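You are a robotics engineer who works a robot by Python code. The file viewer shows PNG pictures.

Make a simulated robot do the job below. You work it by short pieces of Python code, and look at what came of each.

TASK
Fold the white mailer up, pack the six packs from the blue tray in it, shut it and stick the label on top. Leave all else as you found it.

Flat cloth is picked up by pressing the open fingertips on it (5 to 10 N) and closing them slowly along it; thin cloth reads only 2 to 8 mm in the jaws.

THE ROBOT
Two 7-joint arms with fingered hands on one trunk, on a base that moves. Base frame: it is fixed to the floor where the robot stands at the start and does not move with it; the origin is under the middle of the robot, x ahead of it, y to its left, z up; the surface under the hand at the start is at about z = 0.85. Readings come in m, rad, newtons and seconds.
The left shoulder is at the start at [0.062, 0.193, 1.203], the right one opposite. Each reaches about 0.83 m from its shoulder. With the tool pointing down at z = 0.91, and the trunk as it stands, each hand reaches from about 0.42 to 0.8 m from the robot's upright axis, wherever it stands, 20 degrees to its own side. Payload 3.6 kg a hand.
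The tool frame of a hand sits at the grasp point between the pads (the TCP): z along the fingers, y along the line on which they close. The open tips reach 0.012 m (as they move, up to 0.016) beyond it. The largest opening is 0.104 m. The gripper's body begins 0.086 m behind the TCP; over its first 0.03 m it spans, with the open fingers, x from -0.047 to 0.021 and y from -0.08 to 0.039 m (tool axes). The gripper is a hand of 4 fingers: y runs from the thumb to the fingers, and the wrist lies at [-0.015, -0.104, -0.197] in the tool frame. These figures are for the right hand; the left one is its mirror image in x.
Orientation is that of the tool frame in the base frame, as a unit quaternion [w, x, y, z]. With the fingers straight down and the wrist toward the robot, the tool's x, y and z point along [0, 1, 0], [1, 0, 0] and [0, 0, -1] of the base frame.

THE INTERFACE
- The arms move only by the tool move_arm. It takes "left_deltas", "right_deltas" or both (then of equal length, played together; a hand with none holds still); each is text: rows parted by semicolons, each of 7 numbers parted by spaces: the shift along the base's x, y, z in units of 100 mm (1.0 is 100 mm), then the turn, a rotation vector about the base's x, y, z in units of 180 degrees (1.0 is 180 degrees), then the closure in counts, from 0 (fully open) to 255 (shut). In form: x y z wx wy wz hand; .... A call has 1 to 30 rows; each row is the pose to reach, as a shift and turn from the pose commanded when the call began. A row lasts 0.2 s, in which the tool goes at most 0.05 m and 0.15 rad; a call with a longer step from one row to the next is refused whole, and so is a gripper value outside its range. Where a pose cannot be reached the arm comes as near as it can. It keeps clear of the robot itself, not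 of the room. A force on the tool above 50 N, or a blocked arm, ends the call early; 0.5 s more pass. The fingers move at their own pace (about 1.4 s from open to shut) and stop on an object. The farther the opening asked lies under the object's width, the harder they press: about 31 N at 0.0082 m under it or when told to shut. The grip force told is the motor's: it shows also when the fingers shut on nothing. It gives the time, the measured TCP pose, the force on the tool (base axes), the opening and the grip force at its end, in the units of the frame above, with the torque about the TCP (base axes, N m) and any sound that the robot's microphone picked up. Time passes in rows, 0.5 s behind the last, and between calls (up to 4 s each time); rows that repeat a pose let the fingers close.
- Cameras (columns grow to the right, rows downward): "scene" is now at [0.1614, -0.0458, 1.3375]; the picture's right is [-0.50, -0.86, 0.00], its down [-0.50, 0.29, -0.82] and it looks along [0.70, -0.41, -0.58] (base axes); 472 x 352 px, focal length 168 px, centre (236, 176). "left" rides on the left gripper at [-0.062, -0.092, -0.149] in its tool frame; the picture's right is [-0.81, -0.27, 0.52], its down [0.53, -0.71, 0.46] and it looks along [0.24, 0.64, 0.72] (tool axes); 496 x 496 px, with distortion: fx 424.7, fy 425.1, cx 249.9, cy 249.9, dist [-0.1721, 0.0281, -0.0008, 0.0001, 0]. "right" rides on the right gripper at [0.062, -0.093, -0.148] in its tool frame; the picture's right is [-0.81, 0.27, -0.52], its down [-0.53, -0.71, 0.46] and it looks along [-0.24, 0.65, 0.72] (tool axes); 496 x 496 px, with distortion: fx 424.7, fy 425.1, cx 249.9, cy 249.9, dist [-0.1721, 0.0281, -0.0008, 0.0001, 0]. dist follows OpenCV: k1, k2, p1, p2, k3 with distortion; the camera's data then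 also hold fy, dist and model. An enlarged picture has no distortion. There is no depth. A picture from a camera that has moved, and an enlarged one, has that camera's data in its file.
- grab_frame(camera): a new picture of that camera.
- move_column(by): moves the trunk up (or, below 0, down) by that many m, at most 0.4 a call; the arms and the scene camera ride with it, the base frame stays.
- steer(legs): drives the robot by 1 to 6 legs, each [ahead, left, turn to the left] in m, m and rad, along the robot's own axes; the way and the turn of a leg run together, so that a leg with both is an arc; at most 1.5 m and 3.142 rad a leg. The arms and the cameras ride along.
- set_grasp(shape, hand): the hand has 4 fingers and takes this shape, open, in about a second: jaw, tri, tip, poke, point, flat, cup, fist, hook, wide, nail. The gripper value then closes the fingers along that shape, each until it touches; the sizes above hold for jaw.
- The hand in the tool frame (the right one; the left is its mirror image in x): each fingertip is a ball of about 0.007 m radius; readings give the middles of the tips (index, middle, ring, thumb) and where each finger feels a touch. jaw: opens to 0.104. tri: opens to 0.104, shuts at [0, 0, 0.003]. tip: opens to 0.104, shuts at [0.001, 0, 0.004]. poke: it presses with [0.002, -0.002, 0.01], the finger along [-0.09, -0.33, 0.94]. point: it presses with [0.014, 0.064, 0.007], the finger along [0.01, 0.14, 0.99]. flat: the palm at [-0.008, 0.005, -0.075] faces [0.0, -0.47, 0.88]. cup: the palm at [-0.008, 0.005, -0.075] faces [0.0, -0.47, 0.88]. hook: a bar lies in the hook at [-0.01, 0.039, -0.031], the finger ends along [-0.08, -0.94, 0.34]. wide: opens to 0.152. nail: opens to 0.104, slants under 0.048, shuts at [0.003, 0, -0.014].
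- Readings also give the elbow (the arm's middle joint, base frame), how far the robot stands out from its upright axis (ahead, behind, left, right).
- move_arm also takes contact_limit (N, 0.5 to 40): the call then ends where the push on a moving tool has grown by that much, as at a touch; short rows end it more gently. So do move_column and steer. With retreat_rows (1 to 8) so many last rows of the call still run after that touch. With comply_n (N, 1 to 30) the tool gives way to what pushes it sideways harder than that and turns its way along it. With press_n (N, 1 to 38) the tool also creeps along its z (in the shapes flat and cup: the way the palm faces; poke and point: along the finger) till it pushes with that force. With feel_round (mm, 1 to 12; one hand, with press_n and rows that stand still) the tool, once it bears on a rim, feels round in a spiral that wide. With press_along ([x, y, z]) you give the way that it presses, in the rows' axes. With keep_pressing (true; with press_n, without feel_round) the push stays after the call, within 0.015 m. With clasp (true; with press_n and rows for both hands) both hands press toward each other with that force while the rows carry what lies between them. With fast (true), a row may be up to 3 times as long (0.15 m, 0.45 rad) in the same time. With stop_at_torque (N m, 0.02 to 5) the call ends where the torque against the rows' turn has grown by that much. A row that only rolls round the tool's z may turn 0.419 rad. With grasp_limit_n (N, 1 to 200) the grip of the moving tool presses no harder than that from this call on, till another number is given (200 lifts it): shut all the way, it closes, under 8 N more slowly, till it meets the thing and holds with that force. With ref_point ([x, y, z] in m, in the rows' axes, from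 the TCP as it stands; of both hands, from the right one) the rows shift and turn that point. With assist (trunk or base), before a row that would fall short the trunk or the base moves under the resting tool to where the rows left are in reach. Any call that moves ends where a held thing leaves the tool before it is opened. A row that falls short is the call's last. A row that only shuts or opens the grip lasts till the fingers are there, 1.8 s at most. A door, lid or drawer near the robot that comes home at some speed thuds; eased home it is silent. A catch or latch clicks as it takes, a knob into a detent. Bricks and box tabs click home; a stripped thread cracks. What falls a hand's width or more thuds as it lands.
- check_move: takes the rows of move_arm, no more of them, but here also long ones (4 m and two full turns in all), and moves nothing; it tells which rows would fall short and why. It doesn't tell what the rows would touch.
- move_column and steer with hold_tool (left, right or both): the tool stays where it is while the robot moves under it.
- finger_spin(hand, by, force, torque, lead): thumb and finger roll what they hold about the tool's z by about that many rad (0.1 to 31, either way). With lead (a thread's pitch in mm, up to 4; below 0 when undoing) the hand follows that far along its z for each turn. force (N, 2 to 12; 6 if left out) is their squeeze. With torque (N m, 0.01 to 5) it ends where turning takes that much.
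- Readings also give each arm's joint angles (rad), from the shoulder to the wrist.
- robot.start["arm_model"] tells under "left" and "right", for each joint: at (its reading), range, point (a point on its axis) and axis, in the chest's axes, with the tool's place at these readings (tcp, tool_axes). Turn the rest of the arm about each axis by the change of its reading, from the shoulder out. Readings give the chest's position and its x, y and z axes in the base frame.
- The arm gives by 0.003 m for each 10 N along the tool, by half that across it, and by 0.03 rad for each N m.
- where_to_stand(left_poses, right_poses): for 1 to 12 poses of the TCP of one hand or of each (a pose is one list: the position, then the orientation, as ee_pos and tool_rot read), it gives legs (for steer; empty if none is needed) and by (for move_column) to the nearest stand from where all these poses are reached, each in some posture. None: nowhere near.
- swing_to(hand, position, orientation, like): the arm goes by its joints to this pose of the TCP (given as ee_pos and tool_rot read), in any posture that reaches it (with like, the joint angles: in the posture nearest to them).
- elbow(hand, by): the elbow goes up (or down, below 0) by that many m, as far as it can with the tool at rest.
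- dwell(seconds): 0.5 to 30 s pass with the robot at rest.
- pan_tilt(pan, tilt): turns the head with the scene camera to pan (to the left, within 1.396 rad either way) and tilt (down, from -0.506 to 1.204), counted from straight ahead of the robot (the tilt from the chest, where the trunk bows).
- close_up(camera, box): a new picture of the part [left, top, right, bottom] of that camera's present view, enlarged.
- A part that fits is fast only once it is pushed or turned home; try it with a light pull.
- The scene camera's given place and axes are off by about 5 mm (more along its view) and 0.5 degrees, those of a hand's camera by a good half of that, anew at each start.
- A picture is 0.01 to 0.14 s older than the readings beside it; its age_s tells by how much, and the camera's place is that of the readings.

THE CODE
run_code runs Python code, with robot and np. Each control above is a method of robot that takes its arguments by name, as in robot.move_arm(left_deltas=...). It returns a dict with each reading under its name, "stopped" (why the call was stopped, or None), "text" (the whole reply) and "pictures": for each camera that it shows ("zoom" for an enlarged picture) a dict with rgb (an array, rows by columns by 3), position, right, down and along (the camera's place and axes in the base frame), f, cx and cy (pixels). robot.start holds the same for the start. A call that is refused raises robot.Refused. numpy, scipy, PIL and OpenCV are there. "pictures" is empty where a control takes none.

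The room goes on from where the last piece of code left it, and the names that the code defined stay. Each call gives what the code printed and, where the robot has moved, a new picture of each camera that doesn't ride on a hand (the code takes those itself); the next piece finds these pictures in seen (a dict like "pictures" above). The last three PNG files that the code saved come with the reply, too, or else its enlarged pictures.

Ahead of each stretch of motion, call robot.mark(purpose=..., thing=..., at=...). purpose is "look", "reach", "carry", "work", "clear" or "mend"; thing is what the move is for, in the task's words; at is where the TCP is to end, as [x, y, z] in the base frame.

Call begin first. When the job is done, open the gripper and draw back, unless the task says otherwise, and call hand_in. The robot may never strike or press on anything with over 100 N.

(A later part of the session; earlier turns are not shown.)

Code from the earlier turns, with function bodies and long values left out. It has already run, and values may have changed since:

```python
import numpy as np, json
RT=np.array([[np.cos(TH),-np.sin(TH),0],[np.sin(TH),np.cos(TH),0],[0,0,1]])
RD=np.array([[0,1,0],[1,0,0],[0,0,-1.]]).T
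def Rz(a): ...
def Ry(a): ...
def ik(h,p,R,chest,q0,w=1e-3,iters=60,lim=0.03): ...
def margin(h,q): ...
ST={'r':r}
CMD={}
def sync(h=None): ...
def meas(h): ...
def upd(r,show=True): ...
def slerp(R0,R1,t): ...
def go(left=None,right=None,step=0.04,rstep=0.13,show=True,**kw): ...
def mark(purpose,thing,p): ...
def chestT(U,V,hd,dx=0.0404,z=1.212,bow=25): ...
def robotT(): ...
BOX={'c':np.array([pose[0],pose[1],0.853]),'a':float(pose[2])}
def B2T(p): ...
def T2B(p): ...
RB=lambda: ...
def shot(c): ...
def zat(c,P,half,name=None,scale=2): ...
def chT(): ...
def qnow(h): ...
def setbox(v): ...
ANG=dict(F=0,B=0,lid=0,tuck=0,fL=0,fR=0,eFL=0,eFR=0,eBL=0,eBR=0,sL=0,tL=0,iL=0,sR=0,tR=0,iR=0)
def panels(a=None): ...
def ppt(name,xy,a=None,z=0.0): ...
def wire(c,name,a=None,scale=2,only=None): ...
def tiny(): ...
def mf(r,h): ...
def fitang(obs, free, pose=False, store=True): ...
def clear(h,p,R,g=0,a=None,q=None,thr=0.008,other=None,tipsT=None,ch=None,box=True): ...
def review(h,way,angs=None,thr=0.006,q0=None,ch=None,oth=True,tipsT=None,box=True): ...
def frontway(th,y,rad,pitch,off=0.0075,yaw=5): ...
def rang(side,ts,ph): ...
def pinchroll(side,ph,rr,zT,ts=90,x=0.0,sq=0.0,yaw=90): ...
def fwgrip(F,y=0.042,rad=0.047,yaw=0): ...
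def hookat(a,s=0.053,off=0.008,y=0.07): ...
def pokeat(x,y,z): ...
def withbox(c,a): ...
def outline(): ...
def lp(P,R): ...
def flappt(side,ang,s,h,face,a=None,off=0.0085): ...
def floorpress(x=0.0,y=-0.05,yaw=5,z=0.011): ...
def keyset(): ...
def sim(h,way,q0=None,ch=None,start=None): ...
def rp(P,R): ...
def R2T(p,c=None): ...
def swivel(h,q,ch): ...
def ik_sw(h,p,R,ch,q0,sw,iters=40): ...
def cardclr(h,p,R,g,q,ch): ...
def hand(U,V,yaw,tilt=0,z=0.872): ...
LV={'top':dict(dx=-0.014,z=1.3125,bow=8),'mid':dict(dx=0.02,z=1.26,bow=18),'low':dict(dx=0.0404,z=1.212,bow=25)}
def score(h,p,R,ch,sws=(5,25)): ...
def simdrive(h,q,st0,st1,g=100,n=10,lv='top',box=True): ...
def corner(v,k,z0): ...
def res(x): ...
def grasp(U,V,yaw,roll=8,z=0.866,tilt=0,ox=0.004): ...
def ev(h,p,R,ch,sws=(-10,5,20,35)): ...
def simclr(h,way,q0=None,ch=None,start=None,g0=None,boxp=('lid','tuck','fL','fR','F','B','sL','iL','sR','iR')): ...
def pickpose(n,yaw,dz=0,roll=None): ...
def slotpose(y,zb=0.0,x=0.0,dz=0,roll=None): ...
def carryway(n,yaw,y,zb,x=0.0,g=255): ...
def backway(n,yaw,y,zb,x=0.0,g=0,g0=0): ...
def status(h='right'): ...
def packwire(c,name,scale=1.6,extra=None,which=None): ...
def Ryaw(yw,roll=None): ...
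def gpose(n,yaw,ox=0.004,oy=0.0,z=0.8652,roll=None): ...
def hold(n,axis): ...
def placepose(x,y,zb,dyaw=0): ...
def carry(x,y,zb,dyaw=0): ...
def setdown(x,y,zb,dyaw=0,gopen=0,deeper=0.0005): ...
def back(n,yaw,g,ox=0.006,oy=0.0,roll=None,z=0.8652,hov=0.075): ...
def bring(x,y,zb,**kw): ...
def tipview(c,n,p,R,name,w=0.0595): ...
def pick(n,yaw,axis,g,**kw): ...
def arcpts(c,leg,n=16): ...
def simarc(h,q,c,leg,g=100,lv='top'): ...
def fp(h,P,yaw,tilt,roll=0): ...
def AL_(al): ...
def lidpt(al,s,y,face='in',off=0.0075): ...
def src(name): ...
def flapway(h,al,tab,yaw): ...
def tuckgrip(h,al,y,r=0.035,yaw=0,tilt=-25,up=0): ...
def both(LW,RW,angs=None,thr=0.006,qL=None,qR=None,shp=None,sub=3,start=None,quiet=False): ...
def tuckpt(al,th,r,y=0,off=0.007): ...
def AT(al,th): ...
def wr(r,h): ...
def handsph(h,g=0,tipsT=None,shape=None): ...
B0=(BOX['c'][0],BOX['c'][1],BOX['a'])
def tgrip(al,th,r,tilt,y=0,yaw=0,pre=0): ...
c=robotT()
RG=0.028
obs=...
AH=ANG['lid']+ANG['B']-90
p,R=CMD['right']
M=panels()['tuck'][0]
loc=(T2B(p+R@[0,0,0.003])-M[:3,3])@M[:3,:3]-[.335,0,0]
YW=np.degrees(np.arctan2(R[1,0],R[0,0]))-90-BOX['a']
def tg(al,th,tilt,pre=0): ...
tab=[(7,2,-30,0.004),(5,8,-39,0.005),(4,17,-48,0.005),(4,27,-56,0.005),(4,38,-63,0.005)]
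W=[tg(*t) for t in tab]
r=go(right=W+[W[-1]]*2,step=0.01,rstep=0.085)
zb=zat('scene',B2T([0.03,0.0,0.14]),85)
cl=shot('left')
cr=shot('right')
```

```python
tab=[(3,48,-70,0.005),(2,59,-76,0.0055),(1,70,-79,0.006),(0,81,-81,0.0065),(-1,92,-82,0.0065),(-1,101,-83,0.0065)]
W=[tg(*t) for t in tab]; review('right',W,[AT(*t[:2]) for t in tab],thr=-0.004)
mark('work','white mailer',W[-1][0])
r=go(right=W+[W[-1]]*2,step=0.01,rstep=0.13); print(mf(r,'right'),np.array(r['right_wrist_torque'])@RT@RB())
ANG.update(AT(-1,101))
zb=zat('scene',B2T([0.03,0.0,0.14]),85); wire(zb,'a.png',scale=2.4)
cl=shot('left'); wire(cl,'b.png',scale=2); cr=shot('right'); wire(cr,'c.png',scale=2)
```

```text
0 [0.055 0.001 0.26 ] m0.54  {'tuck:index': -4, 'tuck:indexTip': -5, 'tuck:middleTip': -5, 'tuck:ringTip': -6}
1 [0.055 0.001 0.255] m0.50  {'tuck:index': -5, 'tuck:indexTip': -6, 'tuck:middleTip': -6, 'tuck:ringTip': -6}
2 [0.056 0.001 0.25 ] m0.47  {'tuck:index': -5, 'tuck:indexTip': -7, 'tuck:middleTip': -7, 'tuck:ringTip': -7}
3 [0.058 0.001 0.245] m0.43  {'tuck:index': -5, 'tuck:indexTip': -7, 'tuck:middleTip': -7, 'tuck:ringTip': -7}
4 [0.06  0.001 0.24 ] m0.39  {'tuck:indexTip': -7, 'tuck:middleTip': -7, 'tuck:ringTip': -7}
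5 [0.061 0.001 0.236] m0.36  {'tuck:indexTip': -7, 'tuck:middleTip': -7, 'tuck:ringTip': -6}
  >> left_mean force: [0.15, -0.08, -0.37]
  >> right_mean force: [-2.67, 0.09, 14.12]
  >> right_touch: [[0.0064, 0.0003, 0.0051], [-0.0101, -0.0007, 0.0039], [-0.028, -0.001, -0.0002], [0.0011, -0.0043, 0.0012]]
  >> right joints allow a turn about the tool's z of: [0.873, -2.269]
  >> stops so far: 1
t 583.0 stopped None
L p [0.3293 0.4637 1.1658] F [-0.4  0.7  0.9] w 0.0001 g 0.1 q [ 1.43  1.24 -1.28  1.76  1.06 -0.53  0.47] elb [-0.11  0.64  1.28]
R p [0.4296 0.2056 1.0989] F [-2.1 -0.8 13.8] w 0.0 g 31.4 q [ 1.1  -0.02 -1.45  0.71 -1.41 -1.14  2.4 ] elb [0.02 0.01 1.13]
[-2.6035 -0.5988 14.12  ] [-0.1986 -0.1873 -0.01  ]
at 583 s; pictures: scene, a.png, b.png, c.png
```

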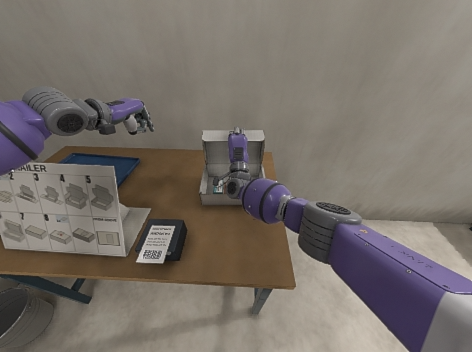

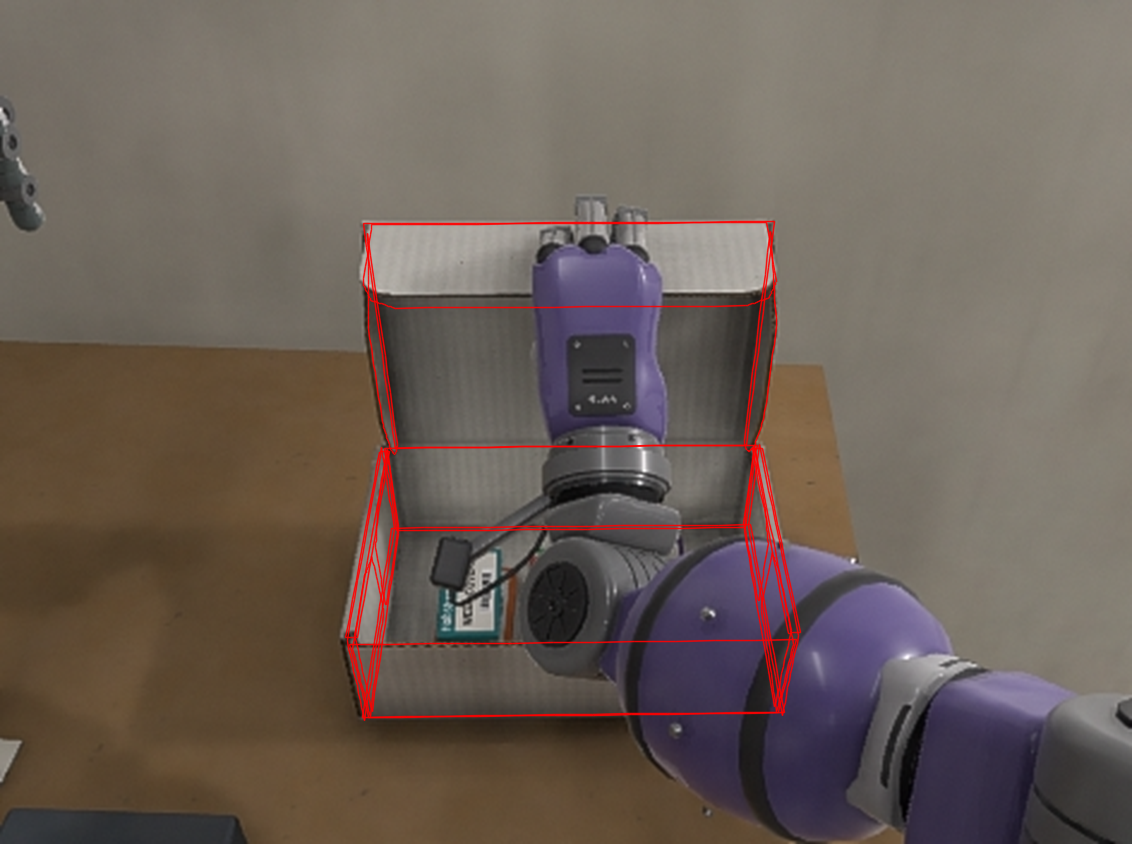

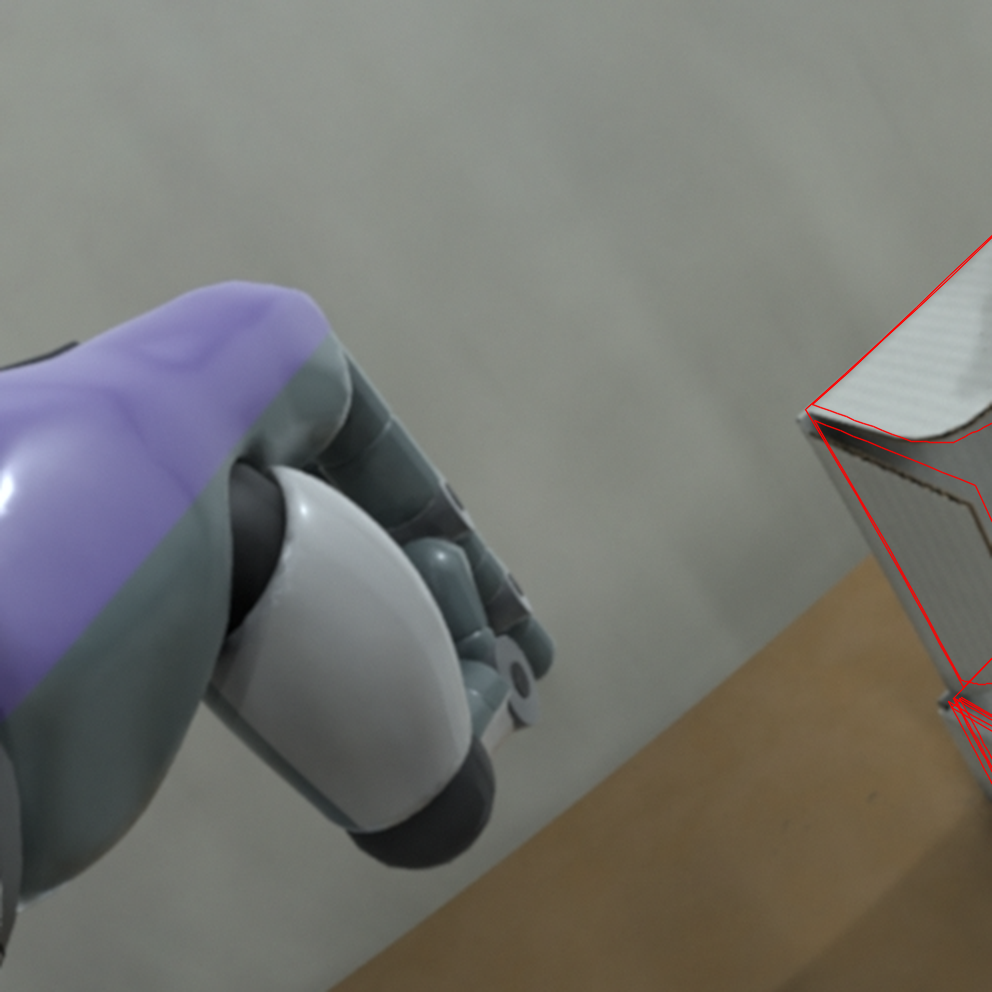

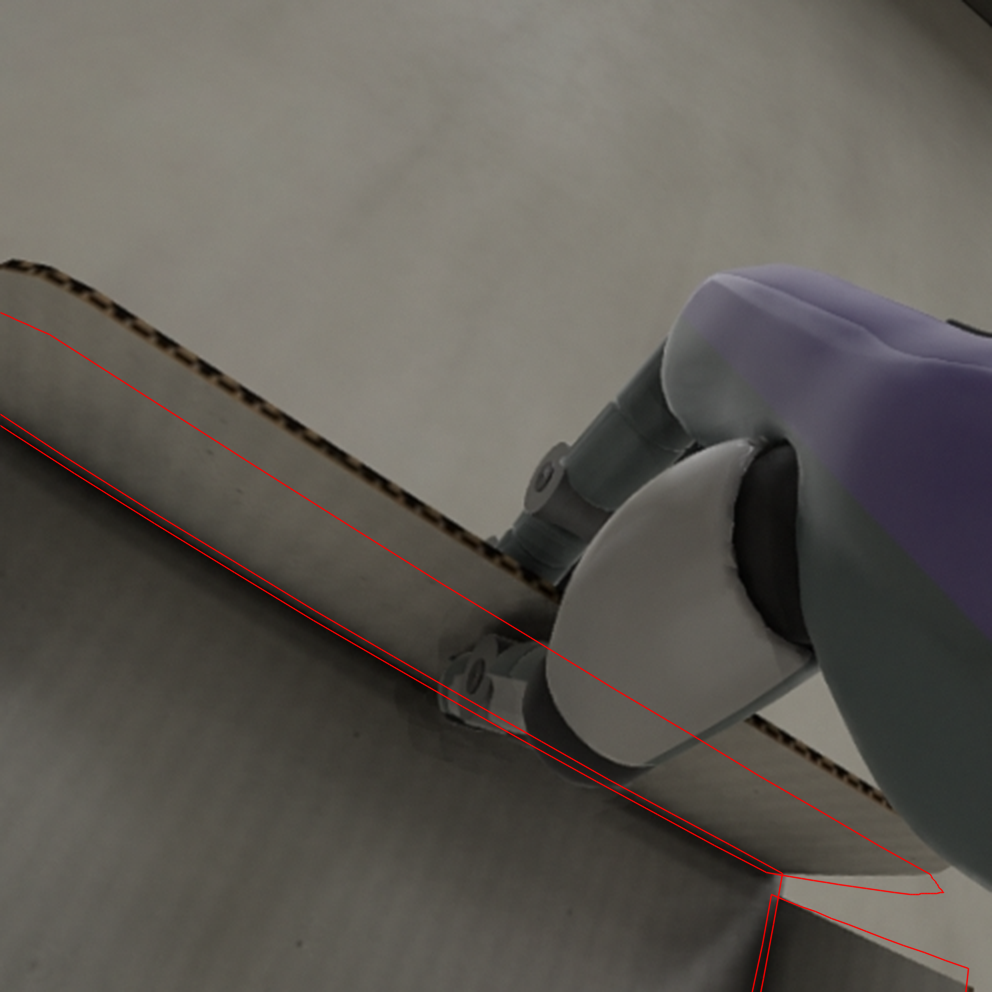

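```python
obs=[(cr,10,268,2,'tuck',(.4074,.098),0)]
print(ppt('F',(-.1652,0)), T2B(ppt('F',(-.1652,0))), T2B(ppt('lid',(.1652,0))))
tabr=[(2,84,-81,0.005),(5,70,-75,0.003),(8,57,-68,0.0015),(11,47,-60,0)]
WRel=[tg(*t) for t in tabr]
d=RB()@panels(AT(11,45))['tuck'][0][:3,0]; pr,Rr,_=WRel[-1]
def thumbat(P,yaw,tilt,g=240):
    R=RB()@Rz(yaw)@Ry(tilt)@RD; return (P-R@np.array([0,-0.0105,0.003]),R,g)
RS=thumbat(B2T([0.03,-0.2,0.27]),30,-22,200)
RW=[(pr+d*0.03,Rr,130),(pr+d*0.062,Rr,130),(B2T([-0.05,-0.09,0.315]),slerp(Rr,RS[1],0.35),150),(B2T([-0.02,-0.17,0.3]),slerp(Rr,RS[1],0.7),180),RS]
sync('left'); l0,lR=CMD['left']
LP=fp('left',tuckpt(12,45,0.056,0,0.035),-14,-22)
LW=[(l0,lR,0)]*2+[(l0*0.75+LP[0]*0.25+[0,0,0.01],slerp(lR,LP[1],0.25),0),(l0*0.35+LP[0]*0.65+[0,0,0.012],slerp(lR,LP[1],0.65),0),LP]
q=review('right',WRel,[AT(*t[:2]) for t in tabr],thr=-0.008)
qL,qR=both(LW,RW,[AT(12,45)]*5,qR=q,start=((l0,lR,0),(pr,Rr,130)),thr=0.008)
chT0=chT; chL=chestT(*robotT()); chT=lambda: chL
try:
    for k in range(1,5):
        ch=chestT(*robotT(),dx=-0.014+0.0544*k/4,z=1.3125-0.1*k/4,bow=8+17*k/4); qL,_=ik('left',*LP[:2],ch,qL); qR,_=ik('right',*RS[:2],ch,qR)
    print(qL.round(2),qR.round(2))
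    T3=[(12,45,0.057,0.007,-23),(22,50,0.057,0.007,-27),(33,55,0.057,0.007,-32),(44,61,0.057,0.007,-37),(52,66,0.057,0.007,-41),(58,70,0.057,0.007,-44)]
    LB3=[fp('left',tuckpt(a,t,r_,0,o),-16,tl) for a,t,r_,o,tl in T3]; AB3=[AT(a,t) for a,t,*_ in T3]
    RB3=[RS,RS,thumbat(B2T([0.06,-0.18,0.26]),30,-18),thumbat(B2T([0.085,-0.11,0.22]),30,-15),thumbat(B2T([0.088,-0.04,0.16]),30,-14),thumbat(lidpt(58,0.016,-0.01,'out',0.007)+[0,0,0.012],30,-14)]
    print('T3'); qL,qR=both(LB3,RB3,AB3,qL=qL,qR=qR,start=(LP,RS),sub=3,thr=0.012)
    T4=[(58,70,0.057,0.007,-44),(58,85,0.056,0.007,-49),(59,102,0.055,0.007,-54),(66,102,0.055,0.007,-56),(71,101,0.055,0.007,-58)]
    LB4=[fp('left',tuckpt(a,t,r_,0,o),-16,tl) for a,t,r_,o,tl in T4]; AB4=[AT(a,t) for a,t,*_ in T4]
    RB4=[thumbat(lidpt(a,0.016,-0.01,'out',0.007),30,-14) for a,*_ in T4]
    print('T4'); qL,qR=both(LB4,RB4,AB4,qL=qL,qR=qR,start=(LB3[-1],RB3[-1]),sub=1,thr=0.012); print(qL.round(2),qR.round(2))
    for a,t,*_ in T4: P=T2B(ppt('tuck',(.4074,0),AT(a,t),-0.003)); print(a,t,P.round(4))
finally: chT=chT0
tiny()
```

```text
[0.2788 0.1954 0.9298] [-0.092   0.      0.0768] [0.0866 0.     0.077 ]
0 [0.052 0.001 0.244] m0.45  {}
1 [0.044 0.001 0.251] m0.53  {}
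2 [0.037 0.001 0.257] m0.58  {}
3 [0.03  0.001 0.26 ] m0.62  {}
0 L [-0.024  0.264  0.313] m0.75 {} | R [0.005 0.001 0.277] m0.63 {} 
1 L [-0.024  0.264  0.313] m0.75 {} | R [-0.022  0.001  0.295] m0.67 {} 
2 L [-0.011  0.199  0.321] m0.73 {} | R [-0.05  -0.09   0.315] m0.51 {} 
3 L [0.008 0.094 0.321] m0.74 {} | R [-0.02 -0.17  0.3 ] m0.57 {} 
4 L [0.025 0.002 0.307] m0.87 {} | R [ 0.037 -0.196  0.277] m0.92 {} 
[ 1.91  0.49 -1.12  1.71  0.7  -1.36  0.92] [ 2.15  0.87 -1.56  1.5   1.59 -0.67  0.07]
T3
0 L [0.009 0.002 0.284] m0.66 {'tuck:indexTip': 0, 'tuck:index': 10, 'tuck:thumb': 10} | R [ 0.037 -0.196  0.277] m0.82 {} 
1 L [-0.028  0.002  0.263] m0.49 {'tuck:index': 10, 'tuck:indexTip': -1, 'tuck:thumb': 10} | R [ 0.037 -0.196  0.277] m0.82 {} 
2 L [-0.062  0.002  0.232] m0.31 {'tuck:index': 11, 'tuck:indexTip': -1} | R [ 0.068 -0.175  0.266] m0.82 {} 
3 L [-0.088  0.002  0.195] m0.20 {'tuck:indexTip': -1} | R [ 0.093 -0.105  0.226] m0.84 {} 
4 L [-0.101  0.002  0.165] m0.19 {'tuck:indexTip': 0} | R [ 0.096 -0.035  0.165] m0.73 {} 
5 L [-0.107  0.002  0.141] m0.19 {'tuck:indexTip': 0} | R [ 0.087 -0.005  0.11 ] m0.67 {'lid:thumbTip': 10} 
T4
0 L [-0.107  0.002  0.141] m0.21 {'tuck:indexTip': 0} | R [ 0.087 -0.005  0.098] m0.66 {'B:thumbTip': 10, 'lid:indexTip': 11, 'lid:thumb': 3, 'lid:thumbTip': 0} 
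1 L [-0.098  0.003  0.129] m0.28 {'tuck:index': 12, 'tuck:indexTip': 0} | R [ 0.087 -0.005  0.098] m0.66 {'B:thumbTip': 10, 'lid:indexTip': 11, 'lid:thumb': 3, 'lid:thumbTip': 0} 
2 L [-0.085  0.003  0.117] m0.38 {'disp:forearm': 18, 'label:forearm': 19, 'tuck:index': 10, 'tuck:indexTip': 0} | R [ 0.087 -0.005  0.098] m0.66 {'B:thumbTip': 10, 'lid:indexTip': 11, 'lid:thumb': 4, 'lid:thumbTip': 0} 
3 L [-0.089  0.003  0.096] m0.44 {'disp:forearm': -5, 'disp:elbow': 19, 'label:forearm': -3, 'label:elbow': 18, 'F:indexTip': 11, 'tuck:index': 10, 'tuck:indexTip': 0, 'tuck:middleP': 11, 'tuck:middle': 11, 'tuck:ringP': 12, 'tuck:ring': 12} | R [ 0.085 -0.005  0.097] m0.67 {'B:indexTip': 11, 'B:thumbTip': 10, 'lid:indexTip': 10, 'lid:thumb': 4, 'lid:thumbTip': 0} 
4 L [-0.09   0.003  0.081] m0.49 {'disp:forearm': -22, 'disp:elbow': 6, 'label:forearm': -20, 'label:elbow': 4, 'F:index': 5, 'F:indexTip': -3, 'tuck:index': 9, 'tuck:indexTip': 0, 'tuck:middleP': 9, 'tuck:middle': 9, 'tuck:ringP': 10, 'tuck:ring': 10} | R [ 0.084 -0.005  0.096] m0.67 {'B:indexTip': 10, 'B:thumbTip': 10, 'lid:indexTip': 9, 'lid:middleTip': 12, 'lid:thumb': 5, 'lid:thumbTip': 0} 
[ 1.17  0.68 -1.52  2.02 -0.95 -1.19  1.76] [ 1.94  0.27 -1.77  1.09  1.23 -0.5   0.48]
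58 70 [-0.1138  0.      0.1236]
58 85 [-0.1006 -0.      0.11  ]
59 102 [-0.0824 -0.      0.0965]
66 102 [-0.0835  0.      0.0755]
71 101 [-0.084   0.      0.0608]
at 583 s; pictures: none.png
```

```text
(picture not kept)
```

```python
qLs,_=ik('left',*LP[:2],chT(),qnow('left')); qRs=qnow('right')
for w in WRel+RW: qRs,_=ik('right',*w[:2],chT(),qRs)
def lvl(f):
    a,b=(LV['top'],LV['mid']) if f<=1 else (LV['mid'],LV['low']); t=f if f<=1 else f-1
    return chestT(*robotT(),**{k:a[k]*(1-t)+b[k]*t for k in a})
for f in (0,0.6,1,1.4):
  for yw,tmax in ((-16,-48),(-6,-48),(-6,-53),(3,-48)):
    qL,qR=qLs,qRs
    for k in range(1,4): qL,_=ik('left',*LP[:2],lvl(f*k/3),qL); qR,_=ik('right',*RS[:2],lvl(f*k/3),qR)
    ch=lvl(f); m=9; o={}
    tb=[(12,45,-23),(22,50,-27),(33,55,-32),(44,61,-37),(52,66,-41),(58,70,-43),(58,85,-44),(59,102,-46),(66,102,tmax),(71,101,tmax)]
    for a,t,tl in tb:
        w=fp('left',tuckpt(a,t,0.056,0,0.007),yw,tl); qL,e=ik('left',*w[:2],ch,qL); m=min(m,margin('left',qL).min()-10*e)
        for k,v in clear('left',*w,AT(a,t),qL,0.006,None,None,ch).items():
            if 'indexTip' not in k: o[k]=min(o.get(k,99),v)
    mr=9
    for w in RB3+RB4: qR,e=ik('right',*w[:2],ch,qR); mr=min(mr,margin('right',qR).min()-10*e)
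    print(f,yw,tmax,'mL %.2f mR %.2f'%(m,mr),'elbR %.2f'%qR[3],o)
tiny()
```

```text
0 -16 -48 mL 0.54 mR -0.08 elbR 0.14 {'tuck:middleP': 2, 'tuck:middle': 2, 'disp:forearm': 29, 'F:index': 6, 'tuck:ringP': 4, 'tuck:ring': 4}
0 -6 -48 mL 0.56 mR -0.08 elbR 0.14 {'F:index': 6, 'tuck:middleP': 5, 'tuck:middle': 5}
0 -6 -53 mL 0.56 mR -0.08 elbR 0.14 {'F:index': 5}
0 3 -48 mL 0.43 mR -0.08 elbR 0.14 {'F:index': 6}
0.6 -16 -48 mL 0.41 mR 0.44 elbR 0.59 {'tuck:middleP': 2, 'tuck:middle': 2, 'disp:forearm': 21, 'label:forearm': 26, 'F:index': 6, 'tuck:ringP': 4, 'tuck:ring': 4}
0.6 -6 -48 mL 0.43 mR 0.44 elbR 0.59 {'F:index': 6, 'tuck:middleP': 5, 'tuck:middle': 5}
0.6 -6 -53 mL 0.43 mR 0.44 elbR 0.59 {'disp:forearm': 25, 'F:index': 5}
0.6 3 -48 mL 0.32 mR 0.44 elbR 0.59 {'F:index': 6}
1 -16 -48 mL 0.33 mR 0.55 elbR 0.83 {'disp:forearm': 16, 'tuck:middleP': 2, 'tuck:middle': 2, 'label:forearm': 20, 'F:index': 6, 'tuck:ringP': 4, 'tuck:ring': 4}
1 -6 -48 mL 0.35 mR 0.55 elbR 0.83 {'F:index': 6, 'tuck:middleP': 5, 'tuck:middle': 5}
1 -6 -53 mL 0.35 mR 0.55 elbR 0.83 {'disp:forearm': 19, 'label:forearm': 24, 'F:index': 5}
1 3 -48 mL 0.25 mR 0.55 elbR 0.83 {'F:index': 6}
1.4 -16 -48 mL 0.27 mR 0.60 elbR 0.95 {'disp:forearm': 13, 'label:forearm': 15, 'tuck:middleP': 2, 'tuck:middle': 2, 'F:index': 6, 'tuck:ringP': 4, 'tuck:ring': 4}
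1.4 -6 -48 mL 0.30 mR 0.60 elbR 0.95 {'disp:forearm': 27, 'F:index': 6, 'tuck:middleP': 5, 'tuck:middle': 5}
1.4 -6 -53 mL 0.30 mR 0.60 elbR 0.95 {'disp:forearm': 14, 'label:forearm': 19, 'F:index': 5}
1.4 3 -48 mL 0.20 mR 0.60 elbR 0.95 {'F:index': 6}
at 583 s; pictures: none.png
```

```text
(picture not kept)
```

```python
mark('clear','white mailer',RW[1][0])
r=go(right=WRel,step=0.012,rstep=0.14,show=False); print(r['stopped'],mf(r,'right'))
r=go(right=[(pr,Rr,130)],show=False); print(r['right_width'])
LP=fp('left',tuckpt(12,45,0.056,0,0.035),-8,-22)
LW=[(l0,lR,0)]*2+[(l0*0.75+LP[0]*0.25+[0,0,0.01],slerp(lR,LP[1],0.25),0),(l0*0.35+LP[0]*0.65+[0,0,0.012],slerp(lR,LP[1],0.65),0),LP]
both(LW,RW,[AT(12,45)]*5,thr=0.008)
mark('reach','white mailer',LP[0])
r=go(left=LW[1:],right=RW[1:],step=0.04,show=False)
if not r.get('bad'):
    r=upd(robot.move_column(by=-0.045,hold_tool='both')); print(r['stopped'],chT()[0],lvl(0.85)[0]); sync()
ANG.update(AT(12,45))
zb=zat('scene',B2T([0.0,0.0,0.14]),95); wire(zb,'a.png',scale=2.4)
cl=shot('left'); wire(cl,'b.png',scale=2); cr=shot('right'); wire(cr,'c.png',scale=2)
```

```text
None [ 1.5903 -0.9225 -2.2   ]
0.0505
0 L [-0.024  0.264  0.313] m0.75 {} | R [0.005 0.001 0.277] m0.64 {} 
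1 L [-0.024  0.264  0.313] m0.75 {} | R [-0.022  0.001  0.295] m0.68 {} 
2 L [-0.012  0.199  0.321] m0.71 {} | R [-0.05  -0.09   0.315] m0.51 {} 
3 L [0.008 0.094 0.321] m0.72 {} | R [-0.02 -0.17  0.3 ] m0.56 {} 
4 L [0.025 0.002 0.307] m0.83 {} | R [ 0.037 -0.196  0.277] m0.87 {} 
  >> stops so far: 1
t 591.2 stopped None
L p [0.3965 0.2071 1.1613] F [0.3 0.7 0.3] w 0.0001 g 0.0 q [ 1.73  0.48 -1.24  1.67  0.56 -1.31  1.07] elb [0.09 0.48 1.23]
R p [0.4227 0.0086 1.1311] F [ 0.3  1.  -0.3] w 0.0221 g 0.1 q [ 1.93  0.82 -1.61  1.42  1.6  -0.55  0.01] elb [ 0.03 -0.23  1.27]
None [-0.219   0.1648  1.2683] [-0.2254  0.1676  1.2679]
at 591 s; pictures: scene, a.png, b.png, c.png
```

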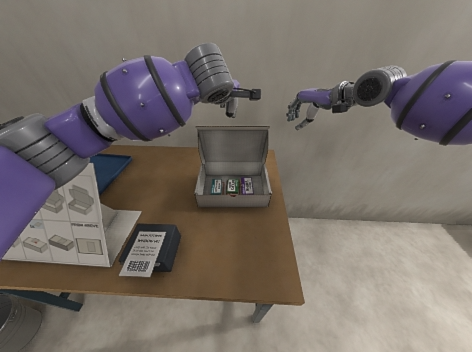

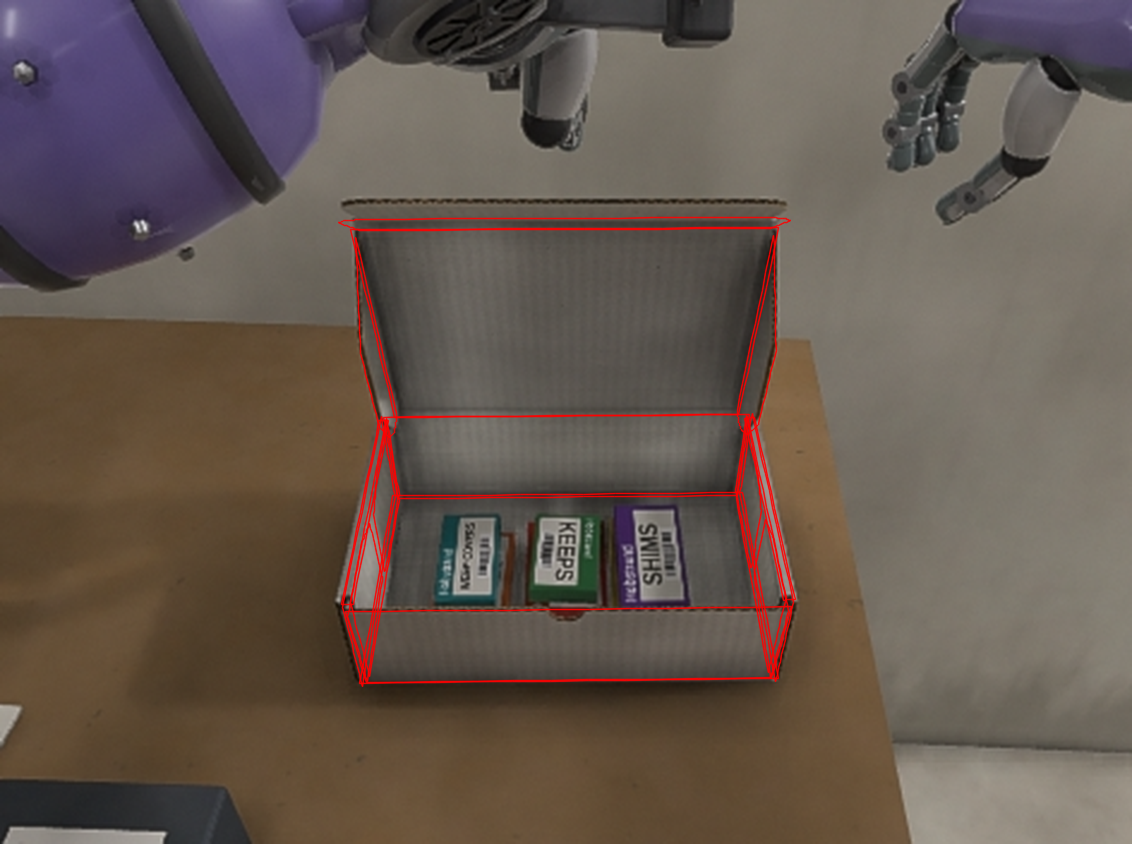

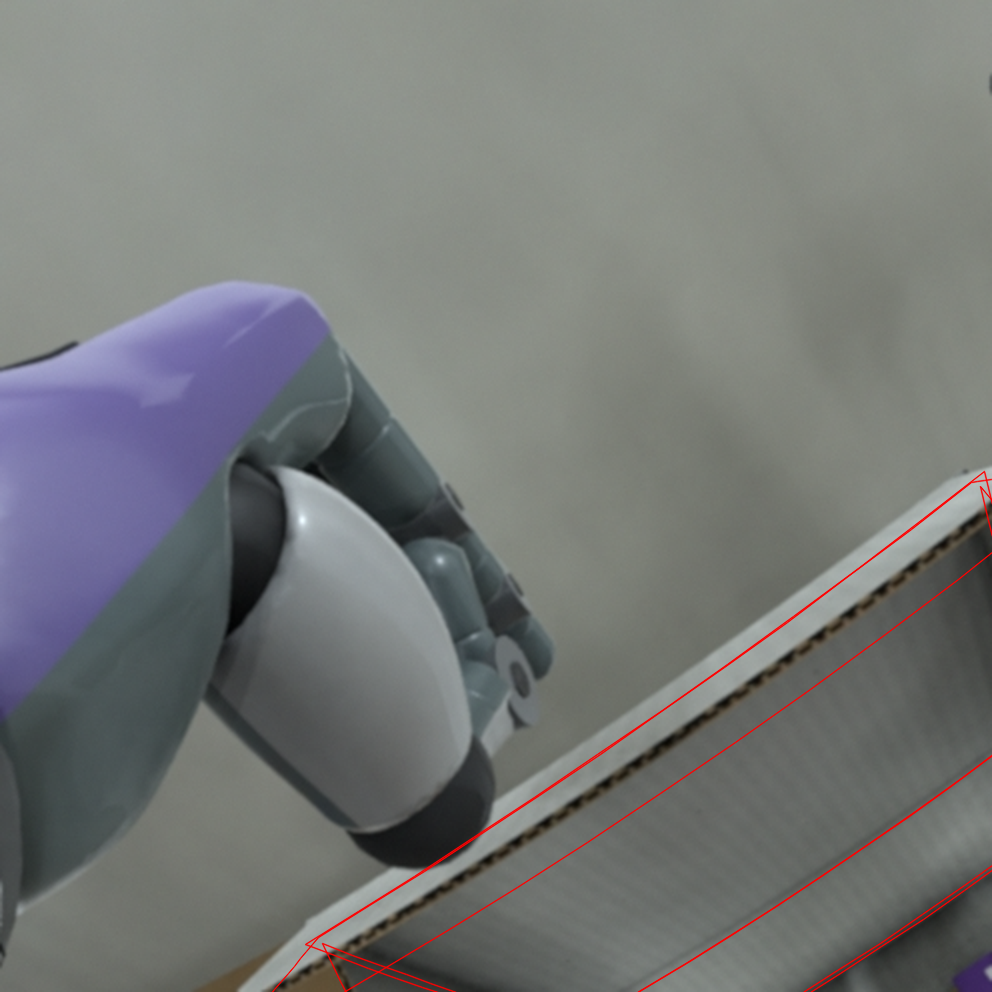

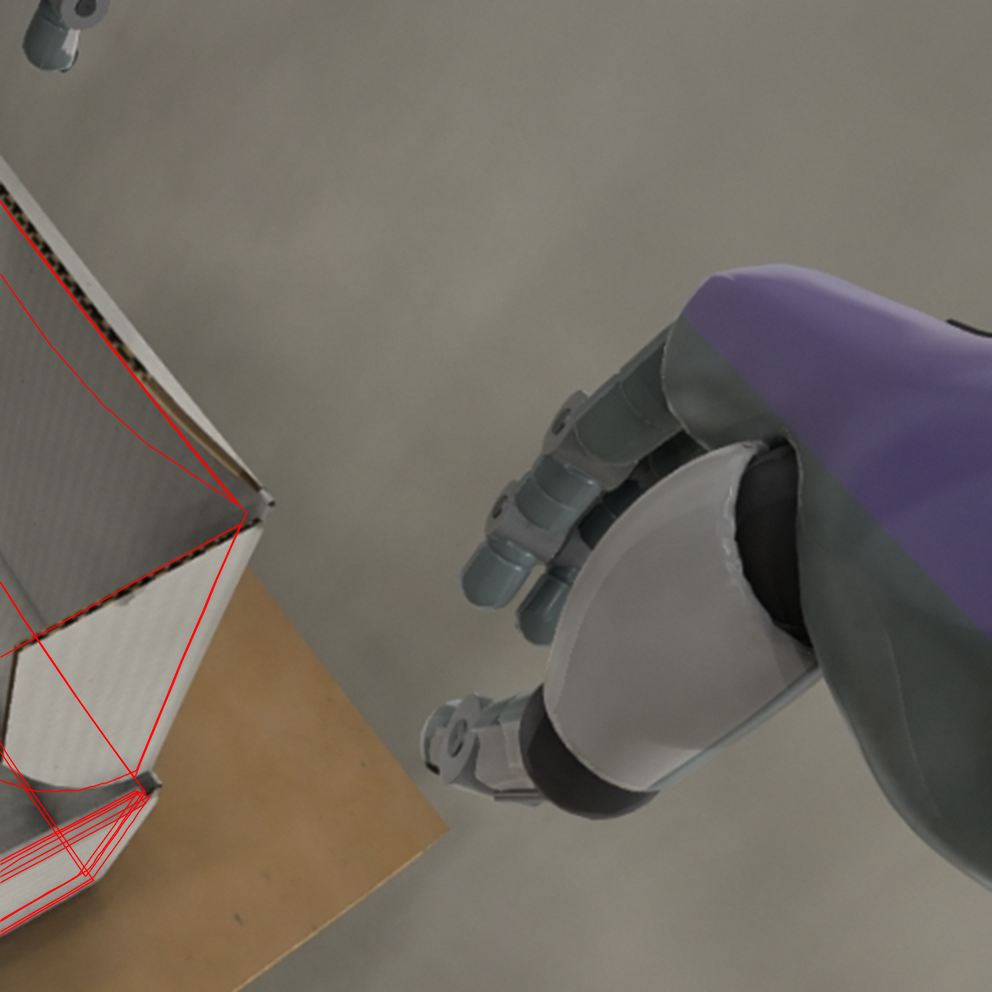

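```python
obs=[(zb,361,686,2.4,'sL',(-.088,.1336),-0.003),(zb,777,681,2.4,'sR',(-.088,-.1336),-0.003),(zb,338,598,2.4,'sL',(-.088,.2135),-0.003),(zb,796,596,2.4,'sR',(-.088,-.2135),-0.003),(zb,565,202,2.4,'tuck',(.4074,0),-0.0015),
(cr,268,497,2,'lid',(.338,-.1254),0),(cr,156,800,2,'sR',(.088,-.2135),-0.003),(cr,146,376,2,'tuck',(.4074,-.098),-0.0015),(cr,18,652,2,'fR',(.305,-.1916),-0.003)]
ANG.update(AT(10,33)); fitang(obs,['lid','tuck','fR'],pose=True); AH=ANG['lid']+ANG['B']-90; TH=ANG['tuck']
wire(cl,'b.png',scale=2); wire(cr,'c.png',scale=2)
T3=[(AH,TH,0.063,0.007,-20),(AH+7,TH+5,0.0625,0.007,-22),(26,47,0.061,0.007,-26),(35,55,0.06,0.007,-31),(44,63,0.058,0.007,-36),(51,69,0.057,0.007,-40),(57,75,0.056,0.007,-42)]
LB3=[fp('left',tuckpt(a,t,r_,0,o),-7,tl) for a,t,r_,o,tl in T3]; AB3=[AT(a,t) for a,t,*_ in T3]
r0=(*CMD['right'],200)
RB3=[r0,r0,thumbat(B2T([0.045,-0.2,0.27]),30,-20,210),thumbat(B2T([0.07,-0.175,0.255]),30,-18,220),thumbat(B2T([0.092,-0.11,0.215]),30,-16,230),thumbat(B2T([0.092,-0.045,0.16]),30,-14),thumbat(lidpt(57,0.016,-0.01,'out',0.007)+[0,0,0.014],30,-14)]
qL,qR=both(LB3,RB3,AB3,sub=3,thr=0.012)
T4=[(57,88,0.055,0.007,-44),(58,102,0.053,0.007,-46),(66,102,0.052,0.007,-48),(72,101,0.052,0.007,-48)]
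LB4=[fp('left',tuckpt(a,t,r_,0,o),-7,tl) for a,t,r_,o,tl in T4]; AB4=[AT(a,t) for a,t,*_ in T4]
RB4=[thumbat(lidpt(a,0.016,-0.01,'out',0.007),30,-14) for a,*_ in T4]
print('T4'); qL,qR=both(LB4,RB4,AB4,qL=qL,qR=qR,start=(LB3[-1],RB3[-1]),sub=1,thr=0.012)
```

```text
{'lid': 10.7, 'tuck': 45.9, 'fR': 94.0} [372.1 201.6   3.7] res px [ 3.3  2.7  4.5  2.6  0.9 11.3  2.9 46.3  1.1]
0 L [0.012 0.002 0.29 ] m0.65 {'tuck:indexTip': 0, 'tuck:index': 10} | R [ 0.038 -0.196  0.278] m0.96 {} 
1 L [-0.016  0.002  0.274] m0.60 {'tuck:index': 11, 'tuck:indexTip': 0} | R [ 0.038 -0.196  0.278] m0.96 {} 
2 L [-0.043  0.002  0.258] m0.51 {'tuck:index': 11, 'tuck:indexTip': 0} | R [ 0.053 -0.196  0.276] m0.96 {} 
3 L [-0.071  0.002  0.227] m0.39 {'tuck:index': 12, 'tuck:indexTip': 0} | R [ 0.078 -0.17   0.261] m0.97 {} 
4 L [-0.089  0.002  0.193] m0.35 {'tuck:indexTip': 0} | R [ 0.1   -0.105  0.221] m0.80 {} 
5 L [-0.099  0.002  0.165] m0.36 {'tuck:indexTip': 0} | R [ 0.1   -0.04   0.165] m0.62 {} 
6 L [-0.103  0.002  0.141] m0.38 {'tuck:indexTip': 0} | R [ 0.088 -0.005  0.112] m0.55 {'lid:thumbTip': 11} 
T4
0 L [-0.095  0.002  0.131] m0.47 {'tuck:index': 11, 'tuck:indexTip': 0} | R [ 0.088 -0.005  0.098] m0.53 {'B:thumbTip': 10, 'lid:indexTip': 11, 'lid:thumb': 3, 'lid:thumbTip': 0} 
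1 L [-0.084  0.002  0.122] m0.54 {'tuck:index': 10, 'tuck:indexTip': 0, 'tuck:middleP': 12, 'tuck:middle': 12, 'other:indexP': 29} | R [ 0.087 -0.005  0.098] m0.53 {'B:thumbTip': 10, 'lid:indexTip': 11, 'lid:thumb': 3, 'lid:thumbTip': 0} 
2 L [-0.088  0.002  0.099] m0.60 {'lid:middleP': 10, 'lid:middle': 10, 'tuck:index': 9, 'tuck:indexTip': 0, 'tuck:middleP': 7, 'tuck:middle': 7, 'tuck:ringP': 12, 'tuck:ring': 12} | R [ 0.085 -0.005  0.097] m0.54 {'B:indexTip': 11, 'B:thumbTip': 10, 'lid:indexTip': 10, 'lid:thumb': 4, 'lid:thumbTip': 0} 
3 L [-0.09   0.002  0.081] m0.63 {'F:index': 6, 'F:indexTip': -3, 'lid:middleP': 6, 'lid:middle': 6, 'lid:ringP': 12, 'lid:ring': 12, 'tuck:index': 8, 'tuck:indexTip': 0, 'tuck:middleP': 4, 'tuck:middle': 4, 'tuck:ringP': 8, 'tuck:ring': 8} | R [ 0.084 -0.005  0.095] m0.54 {'B:indexTip': 10, 'B:thumbTip': 10, 'lid:indexTip': 8, 'lid:middleTip': 11, 'lid:thumb': 5, 'lid:thumbTip': 0}
at 591 s; pictures: b.png, c.png
```

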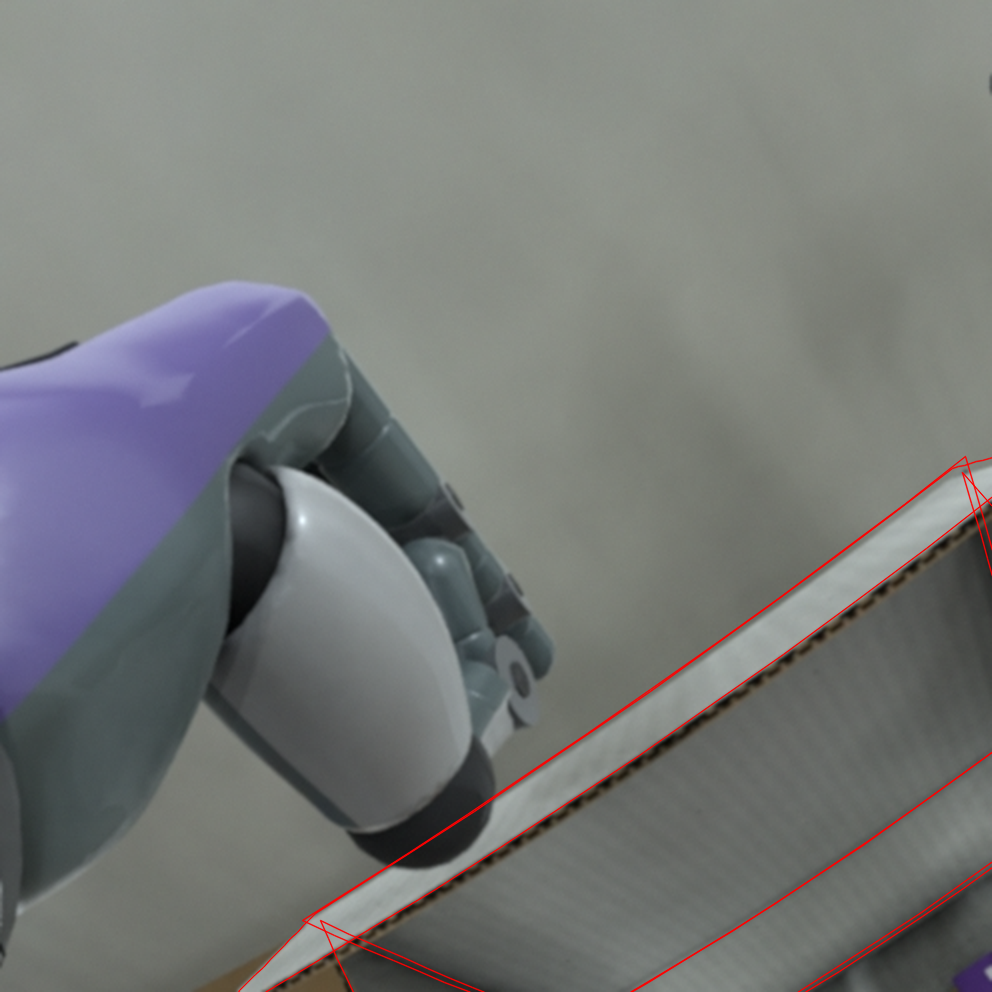

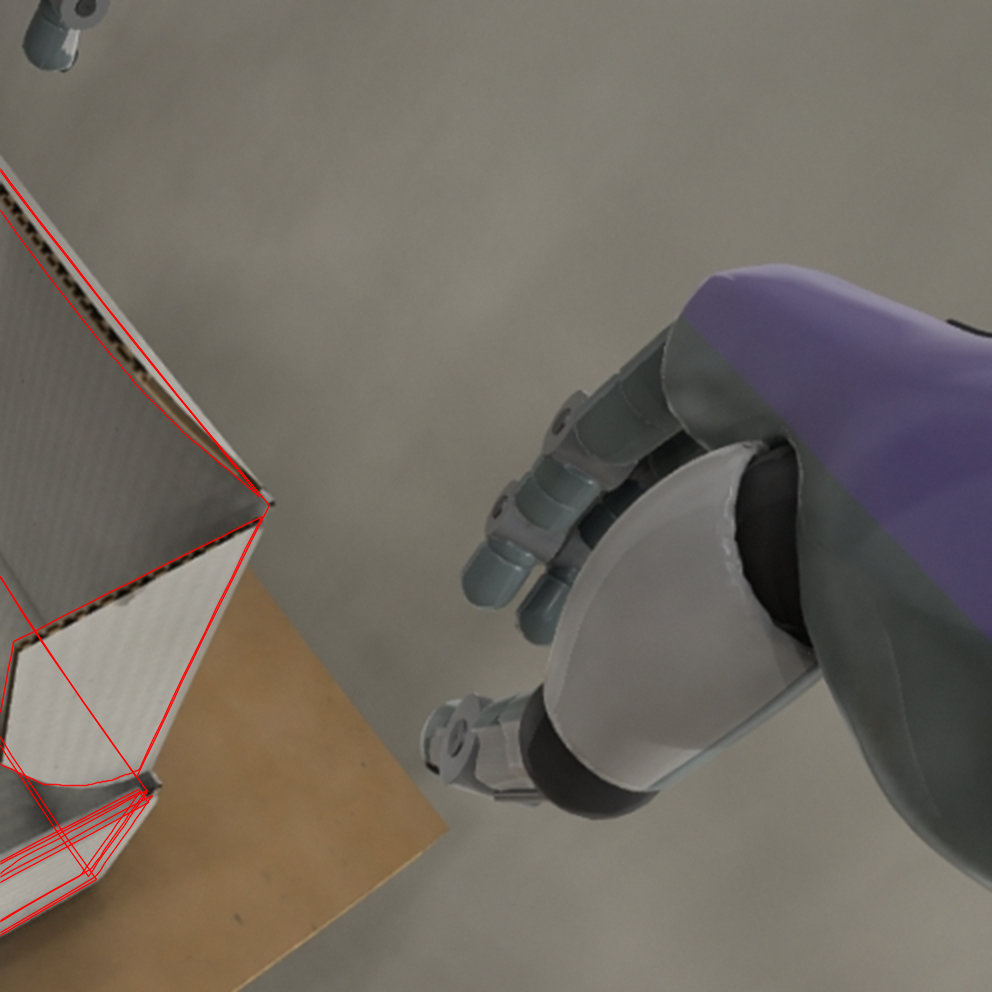

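```python
T3=[(AH,TH,0.062,0.008,-20),(AH+7,TH+4,0.0615,0.007,-22),(26,54,0.0605,0.007,-26),(35,59,0.0595,0.007,-31),(44,65,0.058,0.007,-36),(51,70,0.057,0.007,-40),(57,76,0.056,0.007,-42)]
LB3=[fp('left',tuckpt(a,t,r_,0,o),-7,tl) for a,t,r_,o,tl in T3]; AB3=[AT(a,t) for a,t,*_ in T3]
RB3[-1]=thumbat(lidpt(57,0.016,-0.01,'out',0.007)+[0,0,0.018],30,-14)
both(LB3,RB3,AB3,sub=3,thr=0.009)
mark('work','white mailer',LB3[-1][0])
r=go(left=LB3+[LB3[-1]]*2,right=RB3+[RB3[-1]]*2,step=0.024,rstep=0.1); print(mf(r,'left'),mf(r,'right'),r['left_fingertips'][0],r['right_fingertips'])
ANG.update(AT(57,76))
zb=zat('scene',B2T([0.0,0.0,0.08]),80); wire(zb,'a.png',scale=2.4)
cl=shot('left'); wire(cl,'b.png',scale=2); cr=shot('right'); wire(cr,'c.png',scale=2)
```

```text
0 L [0.013 0.002 0.29 ] m0.65 {'tuck:indexTip': 1} | R [ 0.038 -0.196  0.278] m0.96 {} 
1 L [-0.014  0.002  0.275] m0.61 {'tuck:indexTip': 0} | R [ 0.038 -0.196  0.278] m0.96 {} 
2 L [-0.045  0.002  0.251] m0.51 {'tuck:indexTip': 0} | R [ 0.053 -0.196  0.276] m0.96 {} 
3 L [-0.07   0.002  0.223] m0.40 {'tuck:indexTip': 0} | R [ 0.078 -0.17   0.261] m0.97 {} 
4 L [-0.089  0.002  0.191] m0.36 {'tuck:indexTip': 0} | R [ 0.1   -0.105  0.221] m0.80 {} 
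5 L [-0.099  0.002  0.164] m0.36 {'tuck:indexTip': 0} | R [ 0.1   -0.04   0.165] m0.62 {} 
6 L [-0.103  0.002  0.14 ] m0.39 {'tuck:indexTip': 0} | R [ 0.088 -0.005  0.116] m0.55 {} 
  >> left_mean force: [-1.04, 0.94, 1.72]
  >> left_touch: [[-0.0047, 0.0016, 0.0099], -, -, -]
  >> right_mean force: [0.27, 0.21, 0.02]
  >> left joints allow a turn about the tool's z of: [1.92, -1.92]
  >> right joints allow a turn about the tool's z of: [0.0, 0.0]
  >> stops so far: 1
t 595.6 stopped None
L p [0.2674 0.1938 0.992 ] F [-1.6  1.   1.7] w 0.0001 g 0.0 q [ 1.27  0.59 -1.61  2.09 -0.43 -1.46  1.61] elb [0.03 0.51 1.11]
R p [0.4585 0.2022 0.967 ] F [-0.5 -0.6  0.3] w 0.0075 g 0.0 q [ 1.72  0.14 -1.76  0.81  1.46 -0.42  0.2 ] elb [ 0.11 -0.05  1.21]
[-1.2483  0.638   1.72  ] [0.2063 0.2729 0.02  ] [-0.0023, -0.0019, 0.0019] [[0.0063, 0.0097, 0.0037], [-0.011, 0.0093, 0.0038], [-0.0274, 0.011, -0.0001], [0.0001, -0.0107, 0.0028]]
at 596 s; pictures: scene, a.png, b.png, c.png
```

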